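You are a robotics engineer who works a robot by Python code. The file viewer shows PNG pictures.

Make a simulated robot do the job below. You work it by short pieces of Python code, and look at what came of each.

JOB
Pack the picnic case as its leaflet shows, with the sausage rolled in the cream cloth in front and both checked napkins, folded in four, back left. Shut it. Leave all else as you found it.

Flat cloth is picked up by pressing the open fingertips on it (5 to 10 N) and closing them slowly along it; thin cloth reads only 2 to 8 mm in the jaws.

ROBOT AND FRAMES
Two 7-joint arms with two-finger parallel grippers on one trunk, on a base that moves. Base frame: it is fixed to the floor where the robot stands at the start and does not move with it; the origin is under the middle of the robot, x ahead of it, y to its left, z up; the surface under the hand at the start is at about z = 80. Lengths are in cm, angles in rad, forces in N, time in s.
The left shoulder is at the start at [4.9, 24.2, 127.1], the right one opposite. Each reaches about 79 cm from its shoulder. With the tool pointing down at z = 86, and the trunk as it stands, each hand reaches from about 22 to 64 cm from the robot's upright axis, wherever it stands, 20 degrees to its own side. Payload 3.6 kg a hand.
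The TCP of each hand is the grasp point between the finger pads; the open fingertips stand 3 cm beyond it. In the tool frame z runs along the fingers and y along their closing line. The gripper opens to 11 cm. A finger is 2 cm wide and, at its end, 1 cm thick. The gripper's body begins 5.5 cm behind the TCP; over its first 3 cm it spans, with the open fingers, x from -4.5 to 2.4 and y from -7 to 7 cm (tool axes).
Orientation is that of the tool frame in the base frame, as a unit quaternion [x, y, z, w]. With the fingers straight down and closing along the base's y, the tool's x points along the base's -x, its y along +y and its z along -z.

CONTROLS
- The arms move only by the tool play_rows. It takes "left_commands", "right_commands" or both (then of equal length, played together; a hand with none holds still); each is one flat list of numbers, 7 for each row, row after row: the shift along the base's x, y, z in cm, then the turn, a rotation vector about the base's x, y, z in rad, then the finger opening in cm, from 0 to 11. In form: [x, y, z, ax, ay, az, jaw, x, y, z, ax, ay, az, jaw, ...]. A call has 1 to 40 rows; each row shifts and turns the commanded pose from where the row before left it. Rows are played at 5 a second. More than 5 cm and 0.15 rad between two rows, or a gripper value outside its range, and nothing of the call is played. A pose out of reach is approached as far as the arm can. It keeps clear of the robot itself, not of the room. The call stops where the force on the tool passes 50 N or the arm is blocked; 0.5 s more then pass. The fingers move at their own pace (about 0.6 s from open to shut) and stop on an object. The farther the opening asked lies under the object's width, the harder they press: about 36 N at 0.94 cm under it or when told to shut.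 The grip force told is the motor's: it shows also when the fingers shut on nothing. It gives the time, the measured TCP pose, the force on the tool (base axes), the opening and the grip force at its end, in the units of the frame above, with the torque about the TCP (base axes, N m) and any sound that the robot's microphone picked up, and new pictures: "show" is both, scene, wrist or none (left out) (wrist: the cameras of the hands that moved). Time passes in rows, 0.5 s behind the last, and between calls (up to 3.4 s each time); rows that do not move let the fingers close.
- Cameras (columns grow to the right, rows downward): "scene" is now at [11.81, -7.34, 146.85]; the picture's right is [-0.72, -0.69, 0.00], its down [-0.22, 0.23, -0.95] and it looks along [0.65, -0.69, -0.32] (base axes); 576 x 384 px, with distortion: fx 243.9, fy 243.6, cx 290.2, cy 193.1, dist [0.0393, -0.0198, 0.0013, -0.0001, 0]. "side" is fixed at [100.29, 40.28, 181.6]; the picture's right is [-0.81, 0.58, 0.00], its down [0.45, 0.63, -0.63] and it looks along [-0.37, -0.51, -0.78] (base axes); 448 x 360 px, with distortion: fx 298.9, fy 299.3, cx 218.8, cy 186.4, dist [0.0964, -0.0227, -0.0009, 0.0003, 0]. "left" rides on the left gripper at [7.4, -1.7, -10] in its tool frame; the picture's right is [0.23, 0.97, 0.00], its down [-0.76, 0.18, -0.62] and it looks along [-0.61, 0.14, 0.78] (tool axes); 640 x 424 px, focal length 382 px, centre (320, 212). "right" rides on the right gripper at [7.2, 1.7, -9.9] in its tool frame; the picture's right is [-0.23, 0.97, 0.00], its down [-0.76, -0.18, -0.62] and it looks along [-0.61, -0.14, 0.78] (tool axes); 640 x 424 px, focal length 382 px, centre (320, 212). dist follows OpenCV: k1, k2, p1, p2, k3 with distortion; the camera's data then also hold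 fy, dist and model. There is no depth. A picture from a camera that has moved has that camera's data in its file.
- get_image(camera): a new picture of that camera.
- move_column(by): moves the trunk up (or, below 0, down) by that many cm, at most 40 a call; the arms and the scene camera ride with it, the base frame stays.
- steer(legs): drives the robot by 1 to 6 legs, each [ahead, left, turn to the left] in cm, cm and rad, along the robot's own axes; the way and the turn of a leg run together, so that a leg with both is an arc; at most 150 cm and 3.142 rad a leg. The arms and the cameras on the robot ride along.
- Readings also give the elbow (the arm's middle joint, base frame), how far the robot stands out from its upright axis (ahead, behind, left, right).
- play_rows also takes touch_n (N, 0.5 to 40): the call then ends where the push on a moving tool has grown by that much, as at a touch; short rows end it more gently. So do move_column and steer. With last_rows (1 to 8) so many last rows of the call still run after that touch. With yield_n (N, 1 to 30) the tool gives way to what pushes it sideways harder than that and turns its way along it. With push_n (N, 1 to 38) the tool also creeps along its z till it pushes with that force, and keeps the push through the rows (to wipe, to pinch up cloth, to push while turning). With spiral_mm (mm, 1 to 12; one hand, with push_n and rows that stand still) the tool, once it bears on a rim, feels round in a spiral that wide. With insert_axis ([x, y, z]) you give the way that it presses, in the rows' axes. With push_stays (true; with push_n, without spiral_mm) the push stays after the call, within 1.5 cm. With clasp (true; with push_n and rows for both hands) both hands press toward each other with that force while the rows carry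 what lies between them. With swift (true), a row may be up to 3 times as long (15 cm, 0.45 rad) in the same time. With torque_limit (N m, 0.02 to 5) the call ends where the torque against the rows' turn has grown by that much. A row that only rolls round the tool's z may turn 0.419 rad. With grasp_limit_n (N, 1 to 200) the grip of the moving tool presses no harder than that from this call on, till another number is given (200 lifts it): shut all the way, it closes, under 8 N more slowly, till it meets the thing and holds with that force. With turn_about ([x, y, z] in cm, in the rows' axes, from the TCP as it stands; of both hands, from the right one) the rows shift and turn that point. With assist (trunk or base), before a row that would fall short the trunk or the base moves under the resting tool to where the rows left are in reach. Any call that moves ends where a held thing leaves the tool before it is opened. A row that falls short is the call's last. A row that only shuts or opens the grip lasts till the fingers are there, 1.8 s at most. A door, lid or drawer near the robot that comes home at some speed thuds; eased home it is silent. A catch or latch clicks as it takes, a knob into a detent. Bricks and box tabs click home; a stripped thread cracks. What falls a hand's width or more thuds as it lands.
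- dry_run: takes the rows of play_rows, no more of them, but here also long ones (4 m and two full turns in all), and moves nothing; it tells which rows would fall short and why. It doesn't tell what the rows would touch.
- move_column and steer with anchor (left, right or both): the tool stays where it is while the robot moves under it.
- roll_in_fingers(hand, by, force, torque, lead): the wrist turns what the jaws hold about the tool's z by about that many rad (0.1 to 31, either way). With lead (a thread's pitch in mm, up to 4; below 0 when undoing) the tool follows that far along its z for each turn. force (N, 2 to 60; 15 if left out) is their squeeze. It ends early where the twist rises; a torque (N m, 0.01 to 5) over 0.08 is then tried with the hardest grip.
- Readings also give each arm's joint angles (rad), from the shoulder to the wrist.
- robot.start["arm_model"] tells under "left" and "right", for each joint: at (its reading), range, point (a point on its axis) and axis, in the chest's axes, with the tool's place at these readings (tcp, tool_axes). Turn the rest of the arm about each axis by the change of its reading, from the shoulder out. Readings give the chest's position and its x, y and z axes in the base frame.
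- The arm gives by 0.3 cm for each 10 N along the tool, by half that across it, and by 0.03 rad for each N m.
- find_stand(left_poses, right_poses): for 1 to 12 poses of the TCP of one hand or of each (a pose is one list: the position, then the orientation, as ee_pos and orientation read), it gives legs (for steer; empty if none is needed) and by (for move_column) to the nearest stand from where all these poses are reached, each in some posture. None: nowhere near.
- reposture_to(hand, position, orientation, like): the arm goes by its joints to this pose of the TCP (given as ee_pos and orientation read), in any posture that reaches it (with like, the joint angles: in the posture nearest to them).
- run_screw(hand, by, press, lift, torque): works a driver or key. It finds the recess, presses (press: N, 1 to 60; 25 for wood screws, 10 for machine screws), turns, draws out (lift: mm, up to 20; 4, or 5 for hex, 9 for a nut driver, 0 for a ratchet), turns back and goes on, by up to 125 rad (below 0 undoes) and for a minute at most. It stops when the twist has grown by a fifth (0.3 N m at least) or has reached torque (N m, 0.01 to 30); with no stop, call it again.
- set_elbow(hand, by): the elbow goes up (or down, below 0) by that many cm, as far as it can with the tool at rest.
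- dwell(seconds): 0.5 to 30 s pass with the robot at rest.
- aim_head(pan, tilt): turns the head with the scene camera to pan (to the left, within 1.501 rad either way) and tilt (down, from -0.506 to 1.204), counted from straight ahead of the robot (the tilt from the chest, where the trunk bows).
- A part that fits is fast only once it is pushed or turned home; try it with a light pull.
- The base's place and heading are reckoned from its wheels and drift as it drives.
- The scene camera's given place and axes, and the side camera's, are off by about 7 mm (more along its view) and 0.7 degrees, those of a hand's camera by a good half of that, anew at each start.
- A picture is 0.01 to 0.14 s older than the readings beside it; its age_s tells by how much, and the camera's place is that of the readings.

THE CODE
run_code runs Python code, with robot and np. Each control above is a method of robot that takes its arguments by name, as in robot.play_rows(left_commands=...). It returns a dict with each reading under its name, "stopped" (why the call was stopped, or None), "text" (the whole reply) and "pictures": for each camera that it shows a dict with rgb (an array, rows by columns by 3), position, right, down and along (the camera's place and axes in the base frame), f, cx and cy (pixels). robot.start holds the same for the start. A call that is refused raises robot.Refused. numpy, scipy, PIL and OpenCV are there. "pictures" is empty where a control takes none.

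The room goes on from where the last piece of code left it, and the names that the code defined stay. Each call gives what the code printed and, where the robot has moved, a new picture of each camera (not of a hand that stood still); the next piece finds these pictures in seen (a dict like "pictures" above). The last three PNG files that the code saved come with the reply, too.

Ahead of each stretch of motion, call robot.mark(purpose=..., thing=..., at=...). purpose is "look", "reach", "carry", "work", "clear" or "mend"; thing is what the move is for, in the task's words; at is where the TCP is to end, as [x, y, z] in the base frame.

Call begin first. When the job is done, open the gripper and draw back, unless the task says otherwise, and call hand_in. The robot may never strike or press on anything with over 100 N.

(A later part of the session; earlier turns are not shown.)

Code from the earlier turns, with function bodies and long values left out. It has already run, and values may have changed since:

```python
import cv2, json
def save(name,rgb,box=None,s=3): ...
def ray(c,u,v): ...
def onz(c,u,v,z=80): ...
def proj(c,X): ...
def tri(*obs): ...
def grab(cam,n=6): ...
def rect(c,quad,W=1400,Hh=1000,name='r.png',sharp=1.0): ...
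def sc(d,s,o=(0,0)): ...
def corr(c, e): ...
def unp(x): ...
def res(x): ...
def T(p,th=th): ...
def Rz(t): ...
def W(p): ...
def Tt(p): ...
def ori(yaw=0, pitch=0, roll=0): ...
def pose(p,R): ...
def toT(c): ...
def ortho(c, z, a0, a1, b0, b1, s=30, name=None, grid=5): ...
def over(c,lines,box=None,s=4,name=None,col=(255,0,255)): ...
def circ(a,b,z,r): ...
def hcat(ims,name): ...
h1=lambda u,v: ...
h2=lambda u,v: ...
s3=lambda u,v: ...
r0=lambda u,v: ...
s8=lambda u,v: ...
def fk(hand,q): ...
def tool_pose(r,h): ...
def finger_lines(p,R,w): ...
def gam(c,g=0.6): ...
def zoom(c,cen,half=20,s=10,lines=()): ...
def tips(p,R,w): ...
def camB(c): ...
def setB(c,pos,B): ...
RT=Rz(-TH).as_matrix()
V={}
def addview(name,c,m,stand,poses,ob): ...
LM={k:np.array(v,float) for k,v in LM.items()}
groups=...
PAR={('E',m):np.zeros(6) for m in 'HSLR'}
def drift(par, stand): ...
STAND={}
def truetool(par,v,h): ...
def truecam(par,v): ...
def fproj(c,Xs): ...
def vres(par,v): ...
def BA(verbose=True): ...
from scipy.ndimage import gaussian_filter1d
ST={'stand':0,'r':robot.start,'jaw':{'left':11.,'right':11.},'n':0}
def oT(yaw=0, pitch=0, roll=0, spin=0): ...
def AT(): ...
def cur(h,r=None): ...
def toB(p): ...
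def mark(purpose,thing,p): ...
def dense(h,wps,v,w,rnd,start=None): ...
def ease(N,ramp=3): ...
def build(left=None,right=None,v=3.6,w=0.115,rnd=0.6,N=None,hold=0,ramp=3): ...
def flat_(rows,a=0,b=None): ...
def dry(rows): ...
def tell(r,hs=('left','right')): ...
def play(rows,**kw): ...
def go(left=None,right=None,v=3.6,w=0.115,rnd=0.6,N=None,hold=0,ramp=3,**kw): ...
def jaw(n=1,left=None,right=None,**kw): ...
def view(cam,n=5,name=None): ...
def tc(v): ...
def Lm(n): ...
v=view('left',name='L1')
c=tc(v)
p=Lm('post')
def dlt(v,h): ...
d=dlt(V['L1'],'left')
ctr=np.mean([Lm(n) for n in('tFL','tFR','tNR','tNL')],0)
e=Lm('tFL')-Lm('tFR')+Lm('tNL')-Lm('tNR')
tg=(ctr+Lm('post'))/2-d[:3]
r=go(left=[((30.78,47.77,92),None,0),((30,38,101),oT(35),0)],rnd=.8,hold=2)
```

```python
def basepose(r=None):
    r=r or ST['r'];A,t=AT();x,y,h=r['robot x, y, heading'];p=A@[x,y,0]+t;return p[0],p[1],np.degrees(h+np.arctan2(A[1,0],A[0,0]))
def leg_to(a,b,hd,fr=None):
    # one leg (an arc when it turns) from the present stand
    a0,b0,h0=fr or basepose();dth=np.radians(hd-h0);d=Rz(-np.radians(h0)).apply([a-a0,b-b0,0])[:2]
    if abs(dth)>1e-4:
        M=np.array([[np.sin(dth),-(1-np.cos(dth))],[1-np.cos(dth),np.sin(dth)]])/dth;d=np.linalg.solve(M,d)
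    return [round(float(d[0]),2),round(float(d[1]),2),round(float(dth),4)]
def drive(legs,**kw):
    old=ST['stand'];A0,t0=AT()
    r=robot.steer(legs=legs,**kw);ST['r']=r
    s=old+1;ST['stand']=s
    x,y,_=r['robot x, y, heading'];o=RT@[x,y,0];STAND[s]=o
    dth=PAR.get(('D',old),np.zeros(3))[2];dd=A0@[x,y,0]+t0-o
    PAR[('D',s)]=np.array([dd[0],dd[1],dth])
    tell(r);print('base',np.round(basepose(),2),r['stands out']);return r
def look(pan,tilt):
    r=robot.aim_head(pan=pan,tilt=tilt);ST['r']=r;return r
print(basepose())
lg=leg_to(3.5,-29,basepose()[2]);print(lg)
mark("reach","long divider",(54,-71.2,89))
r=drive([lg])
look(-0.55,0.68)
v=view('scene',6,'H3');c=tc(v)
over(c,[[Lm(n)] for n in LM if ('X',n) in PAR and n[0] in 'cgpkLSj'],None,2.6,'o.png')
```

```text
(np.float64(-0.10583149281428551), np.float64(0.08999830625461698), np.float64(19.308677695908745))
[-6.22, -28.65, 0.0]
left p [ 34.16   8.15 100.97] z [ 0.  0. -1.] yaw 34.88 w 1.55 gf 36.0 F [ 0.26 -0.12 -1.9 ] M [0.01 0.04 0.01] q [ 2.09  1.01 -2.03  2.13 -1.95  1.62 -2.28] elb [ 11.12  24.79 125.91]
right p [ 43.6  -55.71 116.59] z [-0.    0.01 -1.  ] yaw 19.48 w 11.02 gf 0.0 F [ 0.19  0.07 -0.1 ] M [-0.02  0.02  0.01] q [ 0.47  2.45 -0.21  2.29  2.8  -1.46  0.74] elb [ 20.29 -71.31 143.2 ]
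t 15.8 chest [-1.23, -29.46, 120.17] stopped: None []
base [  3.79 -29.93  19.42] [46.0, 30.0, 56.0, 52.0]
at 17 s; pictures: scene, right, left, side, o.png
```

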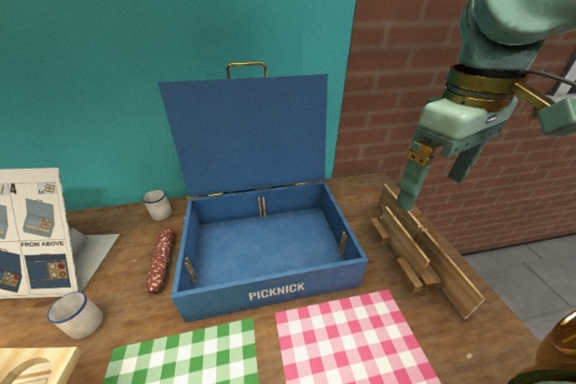

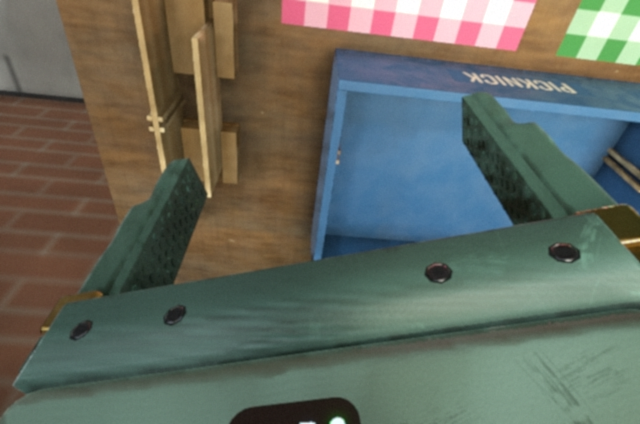

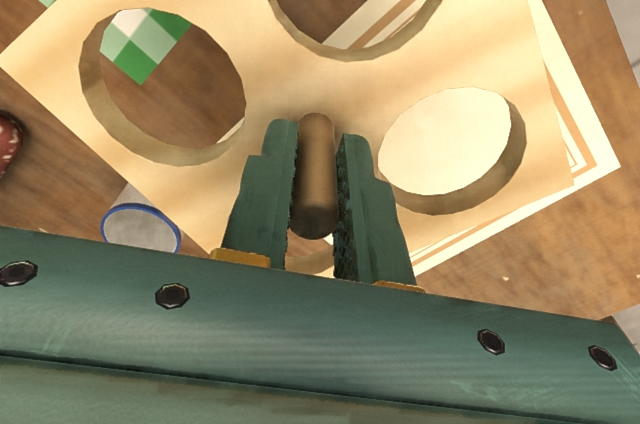

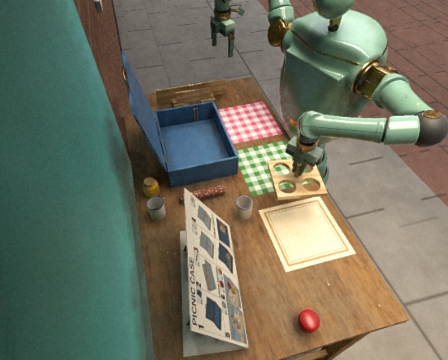

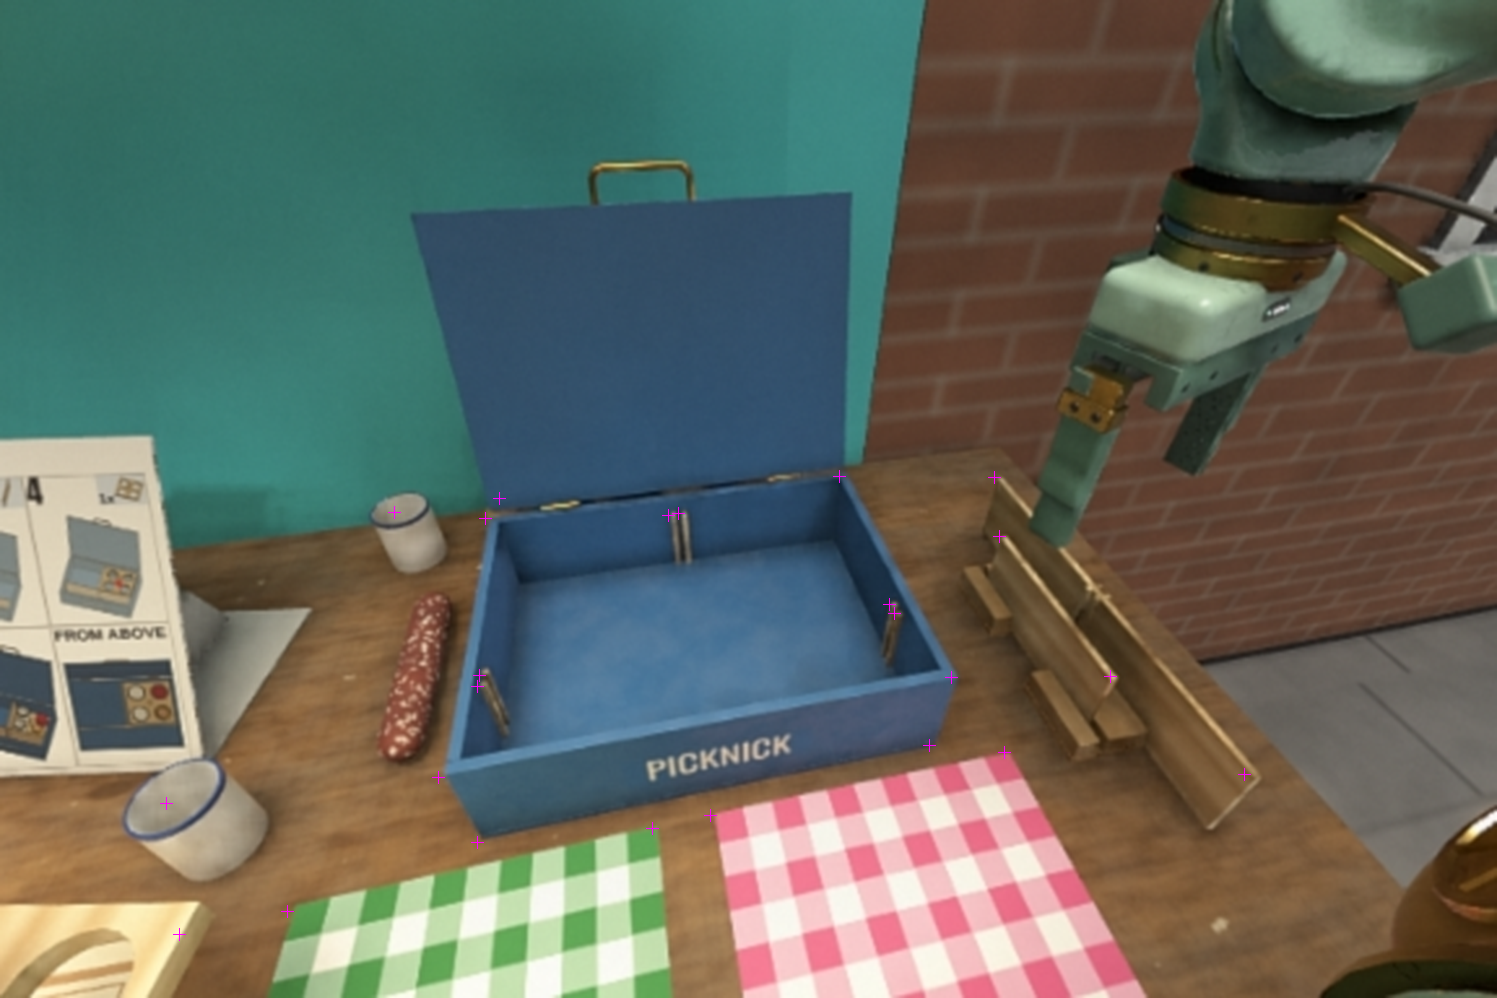

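```python
V['H3']['obs']=sc({'kFLt':(444,771),'kFLb':(482,839),'kFRt':(956,676),'kFRb':(935,742),'kBRt':(846,474),'kBLt':(490,516),'gFL':(295,904),'gFR':(658,827),'pFL':(715,812),'pFR':(1012,752),'gLf':(483,682),'gLb':(486,672),'gRf':(898,612),'gRb':(893,603),'gBl':(674,514),'gBr':(684,513),'LDb':(999,478),'LDf':(1258,778),'SDb':(1004,537),'SDf':(1115,678),'cup1':(175,798),'cup2':(400,510),'lidTL':(412,214)},2.6)
BA()
v=view('right',6,'R1');c=tc(v)
over(gam(c,.8),[[Lm(n)] for n in LM if ('X',n) in PAR and n[0] in 'gpkLS'],(100,0,640,280),3,'o.png')
```

```text
cost 53.6
('E', 'H') [-0.06 -0.59  0.69] [0.18 0.21 0.07]
('E', 'S') [0.26 0.48 0.01] [-0.02 -0.51  0.04]
('E', 'L') [0.18 0.25 0.19] [ 0.23 -0.1  -0.05]
('E', 'R') [-0.07  0.26 -1.15] [-0.09 -0.37  0.2 ]
('fin',) [0.98 0.09]
('T', 'l0') [-0.35 -0.12 -0.06] [ 0.23  0.21 -0.28]
('T', 'r0') [ 0.35 -0.04  0.12] [-0.17 -0.14  0.02]
('Z', 'table') [79.88]
('Z', 'rim') [90.61]
('Z', 'rod') [88.98]
('Z', 'tray') [81.78]
('Z', 'ld') [89.68]
('Z', 'sd') [89.26]
('Z', 'cups') [87.56]
('T', 'l0_9.0') [-0.02 -0.1  -0.06] [-0.12 -0.04 -0.21]
('D', 1) [-0.16  0.13] 0.35
H1 rms 0.25 []
H2 rms 0.45 [('kFLb', [0.3, 1.6])]
R0 rms 0.25 []
L0 rms 0.27 []
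S0 rms 0.31 []
L1 rms 0.31 []
H3 rms 0.32 []
at 17 s; pictures: o.png
```

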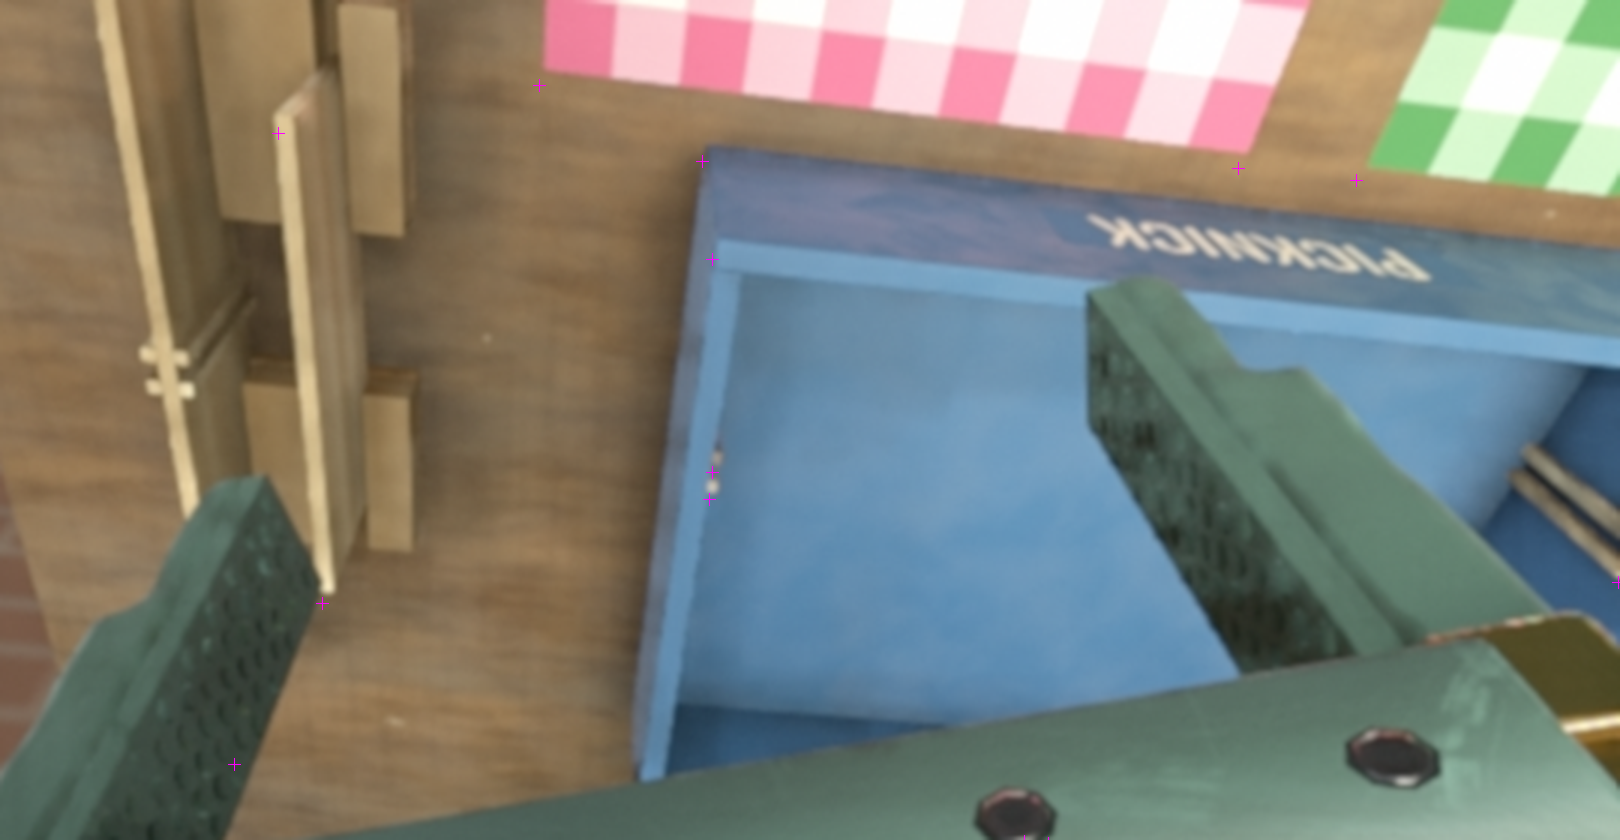

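```python
LM['LDc']=np.array([56.3,-71.2,89.6]);groups['ld'].append('LDc')
V['R1']['obs']=sc({'pFR':(543,69),'pFL':(1247,153),'gFR':(1369,165),'kFRb':(708,144),'kFRt':(718,238),'SDf':(283,117),'SDb':(328,594),'gRf':(716,457),'gRb':(712,487),'LDc':(167,371)},3,(100,0))
V['H3']['obs']['LDc']=(1098/2.6,591/2.6)
BA(False)
for n in('LDf','LDc','LDb','SDf','SDb','gRf','gRb','gLf','gLb','gBl','gBr','kFRt','kFLt','kBRt','kBLt'): print(n,Lm(n))
d=dlt(V['R1'],'right');print(d[:3],np.degrees(d[3:]),PAR[('D',1)])
g=Lm('LDc')+[2.8,0,0]-d[:3]
rows=build(right=[((55,-68,104),oT(4),5),((g[0],g[1],95),oT(-0.7),2.8)],rnd=1.5)
dry(rows)
```

```text
LDf [ 36.87 -71.43  89.63]
LDc [ 56.19 -71.75  89.63]
LDb [ 75.43 -71.71  89.64]
SDf [ 47.08 -66.86  89.47]
SDb [ 65.7  -66.84  89.47]
gRf [ 58.01 -51.67  88.96]
gRb [ 59.3  -51.64  88.96]
gLf [ 58.19 -13.2   88.96]
gLb [ 59.32 -13.28  88.96]
gBl [ 77.59 -31.86  88.96]
gBr [ 77.6  -33.1   88.96]
kFRt [ 49.08 -52.91  90.64]
kFLt [ 49.28 -11.94  90.64]
kBRt [ 78.58 -52.89  90.64]
kBLt [ 79.34 -12.05  90.65]
[ 0.36 -0.01  0.02] [-0.05 -0.16 -0.09] [-0.18  0.15  0.01]
dry(12): every row is in reach
at 17 s; pictures: scene, side
```

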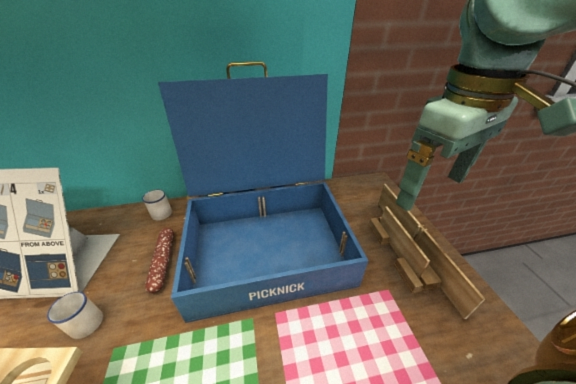

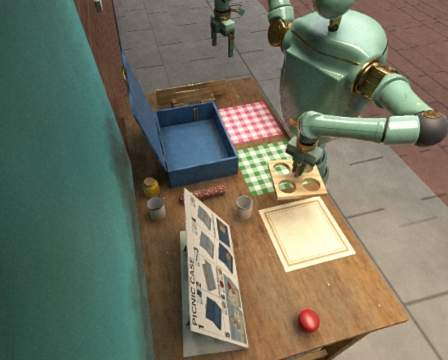

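```python
mark("reach","long divider",(g[0],g[1],88.6))
r=go(right=[((55,-68,104),oT(4),5),((g[0],g[1],95),oT(-0.3),2.8)],rnd=1.5)
v=view('right',6,'R2');c=tc(v)
over(gam(c,.8),[np.array([Lm('LDf')*.3+.7*Lm('LDc'),Lm('LDb')]),[Lm('LDc')],np.array([Lm('SDf')*.7+.3*Lm('SDb'),Lm('SDb')])]+[[Lm(n)] for n in('gRf','gRb','kBRt')],(150,0,640,280),3.2,'o.png')
```

```text
right p [ 58.65 -71.79  95.01] z [-0.  0. -1.] yaw -0.20 w 2.7 gf 0.0 F [-0.01  0.32  0.2 ] M [-0.04  0.01  0.01] q [ 0.12  1.66 -0.26  1.6   2.11 -1.54  0.8 ] elb [ 31.58 -78.53 121.69]
t 20.2 chest [-1.18, -29.44, 120.09] stopped: None ["right joints allow a turn about the tool's z of: [2.793, -3.84]"]
at 20 s; pictures: scene, right, side, o.png
```

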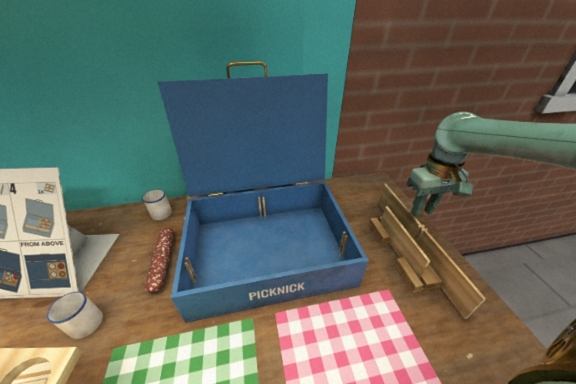

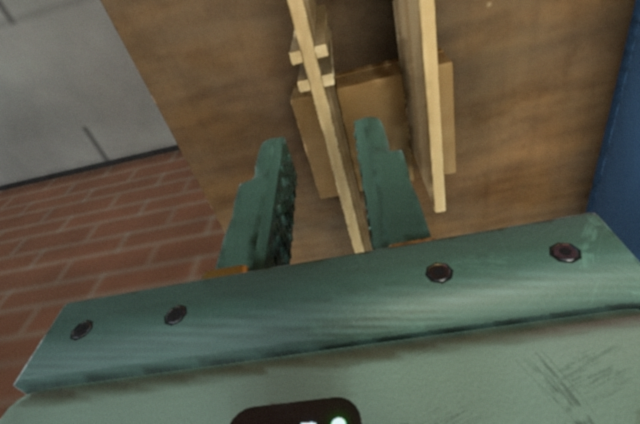

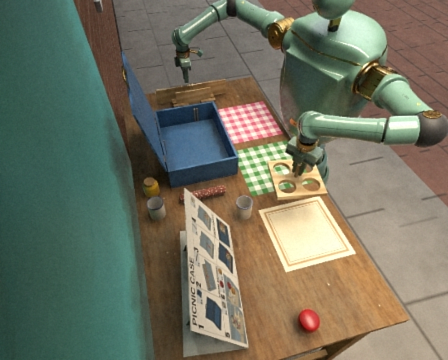

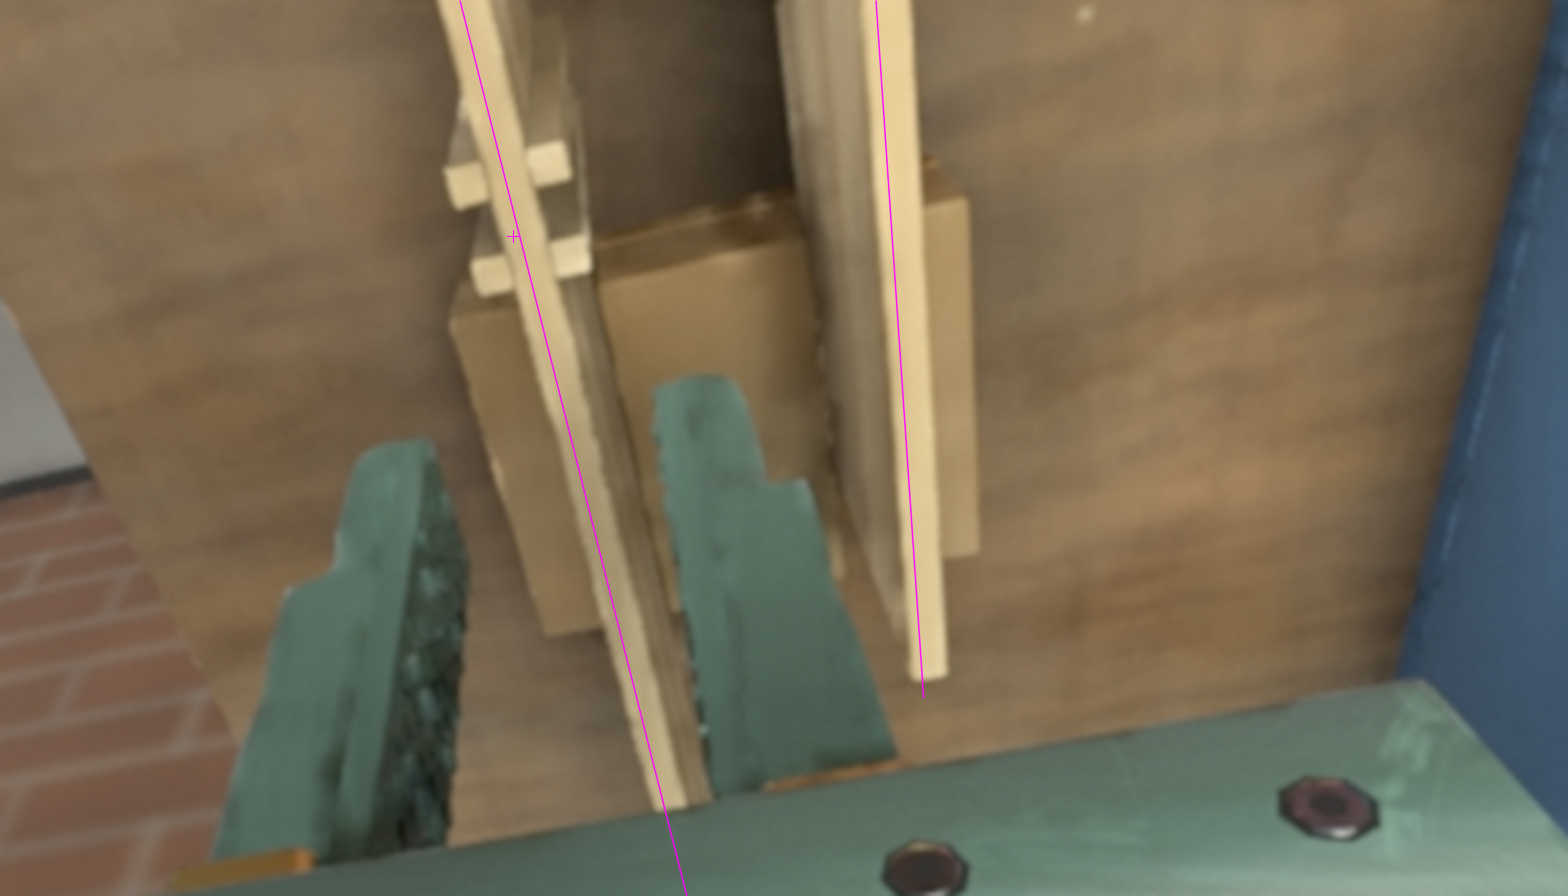

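```python
px=lambda u,v:(150+u/3.2,v/3.2)
c=tc(V['R2'])
pc=onz(c,*px(519,219),89.63);p1=onz(c,*px(463,0),89.63);p2=onz(c,*px(670,808),89.63);print(pc,p1,p2,np.degrees(np.arctan2(*(p2-p1)[1::-1])))
print('thick',onz(c,*px(439,0),89.63)-onz(c,*px(488,0),89.63),'ribs',onz(c,*px(552,183),89.63),onz(c,*px(568,239),89.63),onz(c,*px(547,143),89.63),onz(c,*px(574,274),89.63),onz(c,*px(571,160),89.63))
V['R2']['obs']={'LDc':px(519,219),'SDb':px(930,678),('right',-1,1):px(432,439),('right',-1,-1):px(469,548),('right',1,1):px(656,386)}
BA(False);d=dlt(V['R2'],'right');print(d[:3],np.degrees(d[3:]),Lm('LDc'))
yw=np.degrees(np.arctan2(*(p2-p1)[1::-1]))
g=np.array([pc[0]+2.8,np.interp(pc[0]+2.8,[p1[0],p2[0]],[p1[1],p2[1]]),88.5]);print(g)
r=go(right=[(g,oT(yw),2.4)],v=2.2,touch_n=6)
```

```text
[ 55.99 -71.62  89.63] [ 53.36 -71.63  89.63] [ 67.13 -71.59  89.63] 0.13831584363329313
thick [-0.14 -0.56  0.  ] ribs [ 55.65 -71.09  89.63] [ 56.39 -71.06  89.63] [ 55.15 -71.04  89.63] [ 56.87 -71.08  89.63] [ 55.43 -70.79  89.63]
[ 0.14 -0.06  0.16] [ 0.02 -0.07 -0.08] [ 56.23 -71.7   89.56]
[ 58.79 -71.61  88.5 ]
right p [ 58.74 -71.49  88.46] z [ 0.   -0.01 -1.  ] yaw -0.19 w 2.41 gf 0.0 F [-0.16  0.15  0.2 ] M [-0.02 -0.02  0.01] q [ 0.15  1.44 -0.25  1.54  1.9  -1.58  0.82] elb [ 31.45 -78.13 114.89]
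t 23.4 chest [-1.18, -29.44, 120.09] stopped: None ["right joints allow a turn about the tool's z of: [2.094, -3.84]"]
at 23 s; pictures: scene, right, side
```

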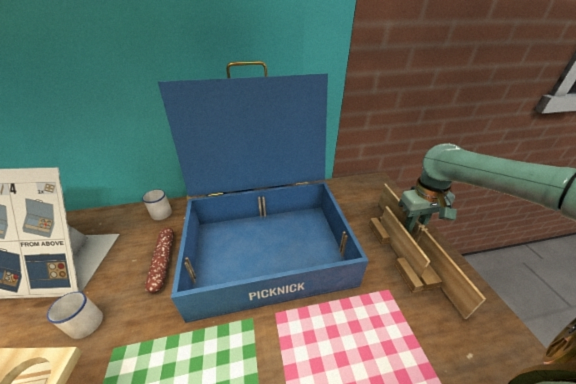

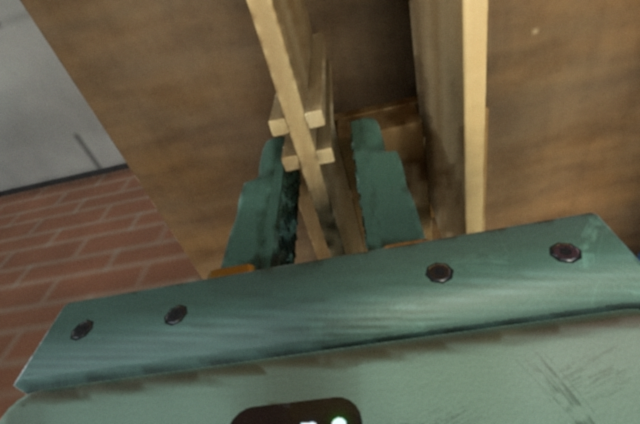

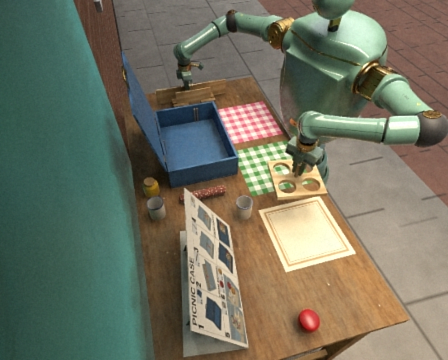

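```python
r=jaw(right=0)
LG=cur('right')
hov=np.array([58.71-0.15,-32.45-2.75,99.6])
mark("carry","long divider",(hov[0],hov[1],88.5))
rows=build(right=[((LG[0][0],LG[0][1],101.5),None,0),((58.5,-62,102.5),oT(-15),0),((58.5,-38,102),oT(-88),0),(hov,oT(-90.2),0)],rnd=.6,hold=2)
dry(rows)
print(ST['path']['right'][0][:8])
```

```text
right p [ 58.68 -71.58  88.51] z [ 0.   -0.01 -1.  ] yaw -0.19 w 0.54 gf 35.6 F [-0.38  0.18  0.5 ] M [-0.05 -0.03  0.01] q [ 0.14  1.44 -0.25  1.54  1.9  -1.57  0.81] elb [ 31.46 -78.12 115.01]
t 24.0 chest [-1.19, -29.43, 120.09] stopped: None ['left_mean force: [0.13, -0.08, -1.85]', 'right_mean force: [-0.18, 0.25, 0.25]', "right joints allow a turn about the tool's z of: [2.094, -3.84]"]
dry(23): every row is in reach
[[ 58.68 -71.58  88.51]
 [ 58.68 -71.58  89.46]
 [ 58.68 -71.58  91.59]
 [ 58.68 -71.58  94.92]
 [ 58.68 -71.5   98.4 ]
 [ 58.66 -70.43 101.  ]
 [ 58.61 -67.48 101.9 ]
 [ 58.54 -64.05 102.27]]
at 24 s; pictures: scene, right, side
```

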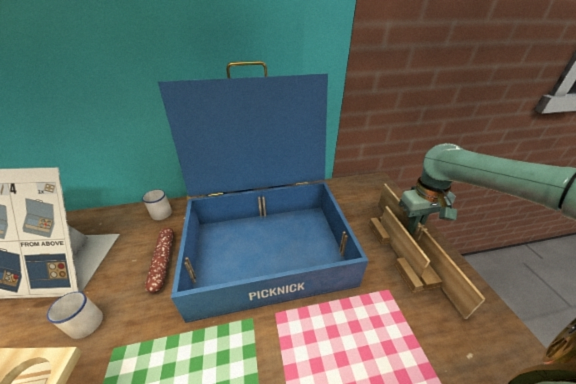

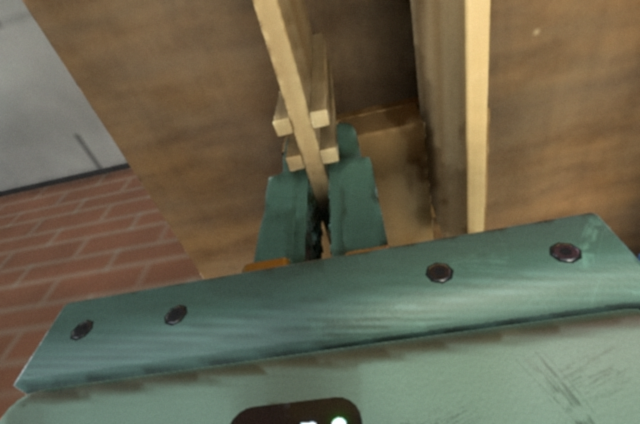

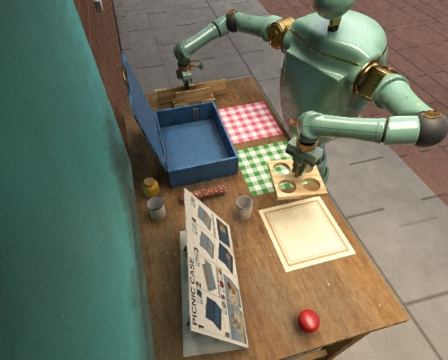

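```python
c=tc(V['H3']);p,rr=ray(c,1212/2.6,829/2.6);q=p+rr*(Lm('LDf')[0]-p[0])/rr[0];q2=p+rr*(Lm('LDf')[1]-p[1])/rr[1];print(q,q2)
zb=(q[2]+q2[2])/2
hov[2]=LG[0][2]+(91.6-zb);print(hov)
assert hov[2]<101
r=go(right=[((LG[0][0],LG[0][1],102.3),None,0),((58.5,-62,103),oT(-15),0),((58.5,-38,102.5),oT(-88),0),(hov,oT(-90.2),0)],rnd=.6,hold=2)
vh=view('scene',8,'H4');vr=view('right',6,'R3');vs=view('side',8,'S4')
# board outline in the tool frame, from where it stood in the rack
d=dlt(V['R2'],'right')[:3]
cb=Lm('LDc')-d;Lb=38.5
brd=np.array([[cb[0]+s*Lb/2,LG[0][1],z] for s,z in((1,89.5),(-1,89.5),(-1,zb),(1,zb),(1,89.5))])
brdT=LG[1].inv().apply(brd-LG[0]);print(brdT)
p,R=cur('right');Bn=p+R.apply(brdT)
rods=[np.array([Lm(n),Lm(n)*[1,1,0]+[0,0,81]]) for n in('gRf','gRb','gLf','gLb')]
over(tc(vh),[Bn]+rods,(150,150,400,330),6,'o.png')
```

```text
[ 36.89 -71.84  81.02] [ 36.73 -71.42  81.56]
[ 58.56 -35.2   98.82]
right p [ 58.54 -35.16  98.8 ] z [ 0.  0. -1.] yaw -89.90 w 0.54 gf 36.2 F [ 0.06  0.13 -1.1 ] M [-0.09 -0.01  0.01] q [ 2.3   0.56 -2.52  1.76  2.35 -1.11  3.01] elb [ 46.01 -56.23 133.49]
t 30.1 chest [-1.19, -29.41, 120.25] stopped: None ['left_mean force: [-0.09, -0.05, -1.88]', 'right_mean force: [0.15, 0.15, -0.92]', "right joints allow a turn about the tool's z of: [0.0, -6.283]"]
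[[-16.67   0.05  -0.94]
 [ 21.83  -0.08  -1.06]
 [ 21.86  -0.03   7.16]
 [-16.64   0.1    7.27]
 [-16.67   0.05  -0.94]]
at 30 s; pictures: scene, right, side, o.png
```

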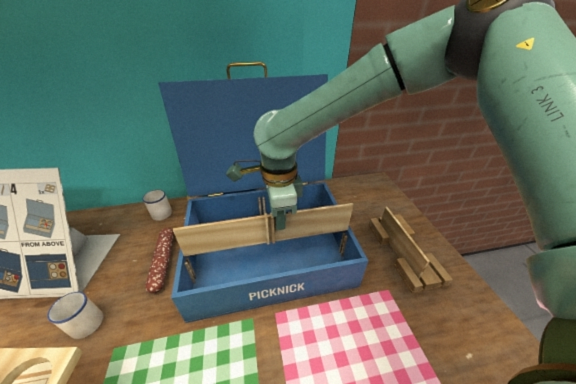

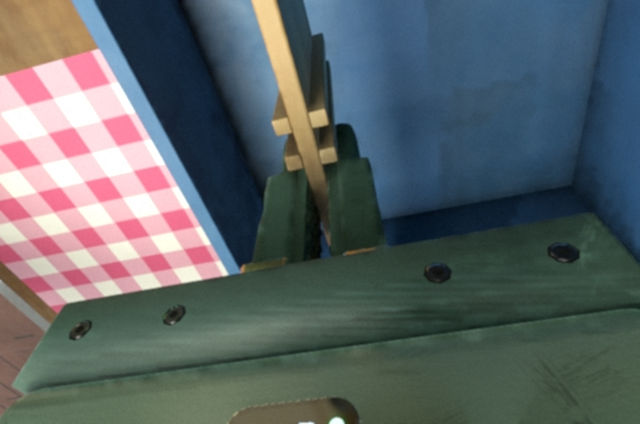

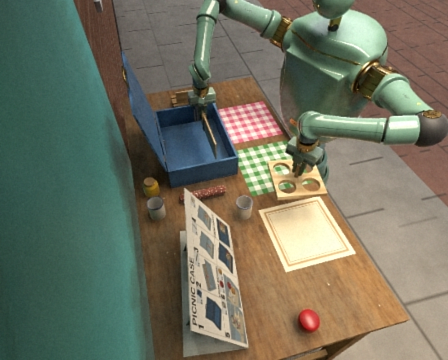

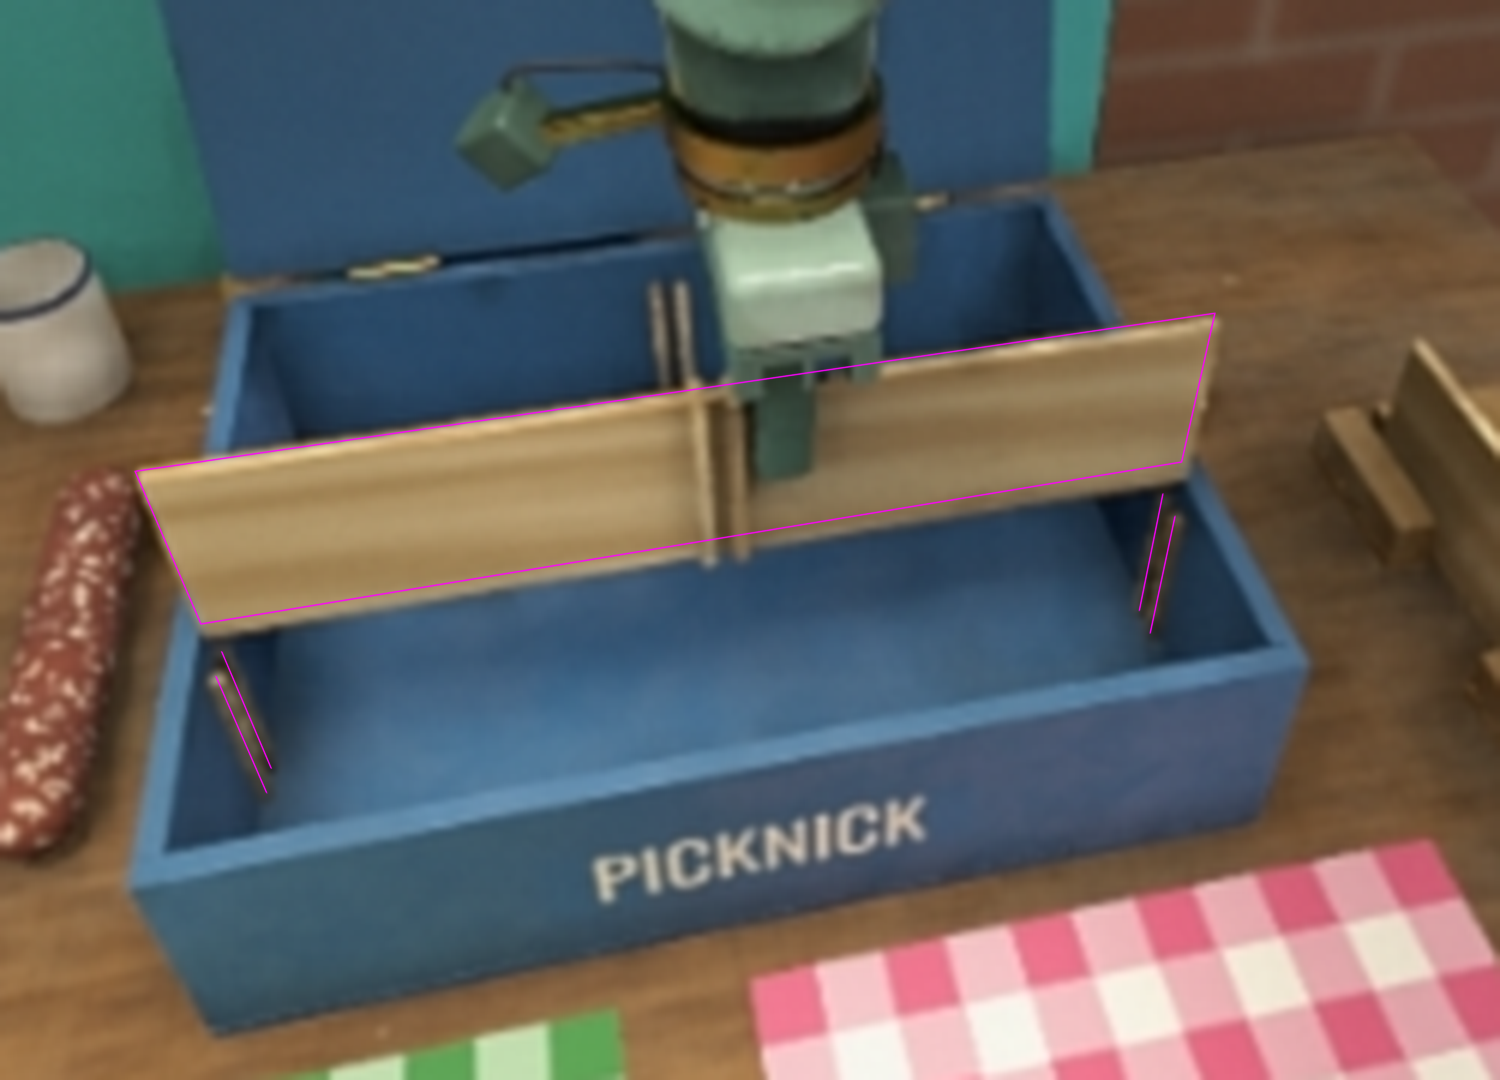

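```python
def edge_fit(c,P0,P1,n=30,half=4,pol=0,ch=None,frac=(0.05,0.95)):
    # finds the edge near the projected 3D segment; gives the pixels found
    img=c['rgb'].astype(np.float32)
    out=[]
    for f in np.linspace(*frac,n):
        Xp=np.array(P0)*(1-f)+np.array(P1)*f;u=fproj(c,np.array([Xp,Xp+(np.array(P1)-P0)*1e-3]));t=u[1]-u[0];t/=np.linalg.norm(t);nn=np.array([-t[1],t[0]])
        s_=np.arange(-half-1,half+1.01,.25);k=np.arange(-2,3)
        q=u[0]+s_[:,None,None]*nn+k[None,:,None]*t-.5
        if q[...,0].min()<0 or q[...,1].min()<0 or q[...,0].max()>img.shape[1]-1 or q[...,1].max()>img.shape[0]-1: continue
        pr=cv2.remap(img,q[...,0].astype(np.float32),q[...,1].astype(np.float32),cv2.INTER_CUBIC).mean(1)
        gr=gaussian_filter1d(pr,3,axis=0,order=1)
        m=np.linalg.norm(gr,axis=1) if pol==0 else pol*(gr@(np.ones(3) if ch is None else np.array(ch)))
        m[:4]=0;m[-4:]=0;i=int(np.argmax(m))
        if 4<i<len(m)-5:
            dd=(m[i-1]-m[i+1])/(2*(m[i-1]-2*m[i]+m[i+1])-1e-9);out.append(u[0]+(s_[i]+dd*.25)*nn)
    return np.array(out)
def line_on(c,P0,P1,z,**kw):
    pts=np.array([onz(c,u,v,z) for u,v in edge_fit(c,P0,P1,**kw)])
    ax=0 if abs(P1[0]-P0[0])>abs(P1[1]-P0[1]) else 1;x=pts[:,ax];y=pts[:,1-ax];ok=np.ones(len(x),bool)
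    for _ in range(3):
        k=np.polyfit(x[ok],y[ok],1);e=y-np.polyval(k,x);ok=np.abs(e)<=max(.02,2.5*np.median(np.abs(e)))
    return k,float(np.std(e[ok])),int(ok.sum())
c=tc(vr);zr=90.62
a=ortho(gam(c),zr,44,72,-52,-28,32,grid=2)
p,R=cur('right');b=ortho(gam(c),p[2]+1.0,53,64,-40,-26,55,grid=1)
hcat([a,b],'o.png')
c0=tc(V['R0']);hcat([ortho(gam(c0),zr,47,63,-56,-46,50,grid=1),ortho(gam(c0),88.96,47,63,-56,-46,50,grid=1),ortho(gam(c0),88.96,47,63,-18,-9,50,grid=1)],'p.png')
```

```text
at 30 s; pictures: o.png, p.png
```

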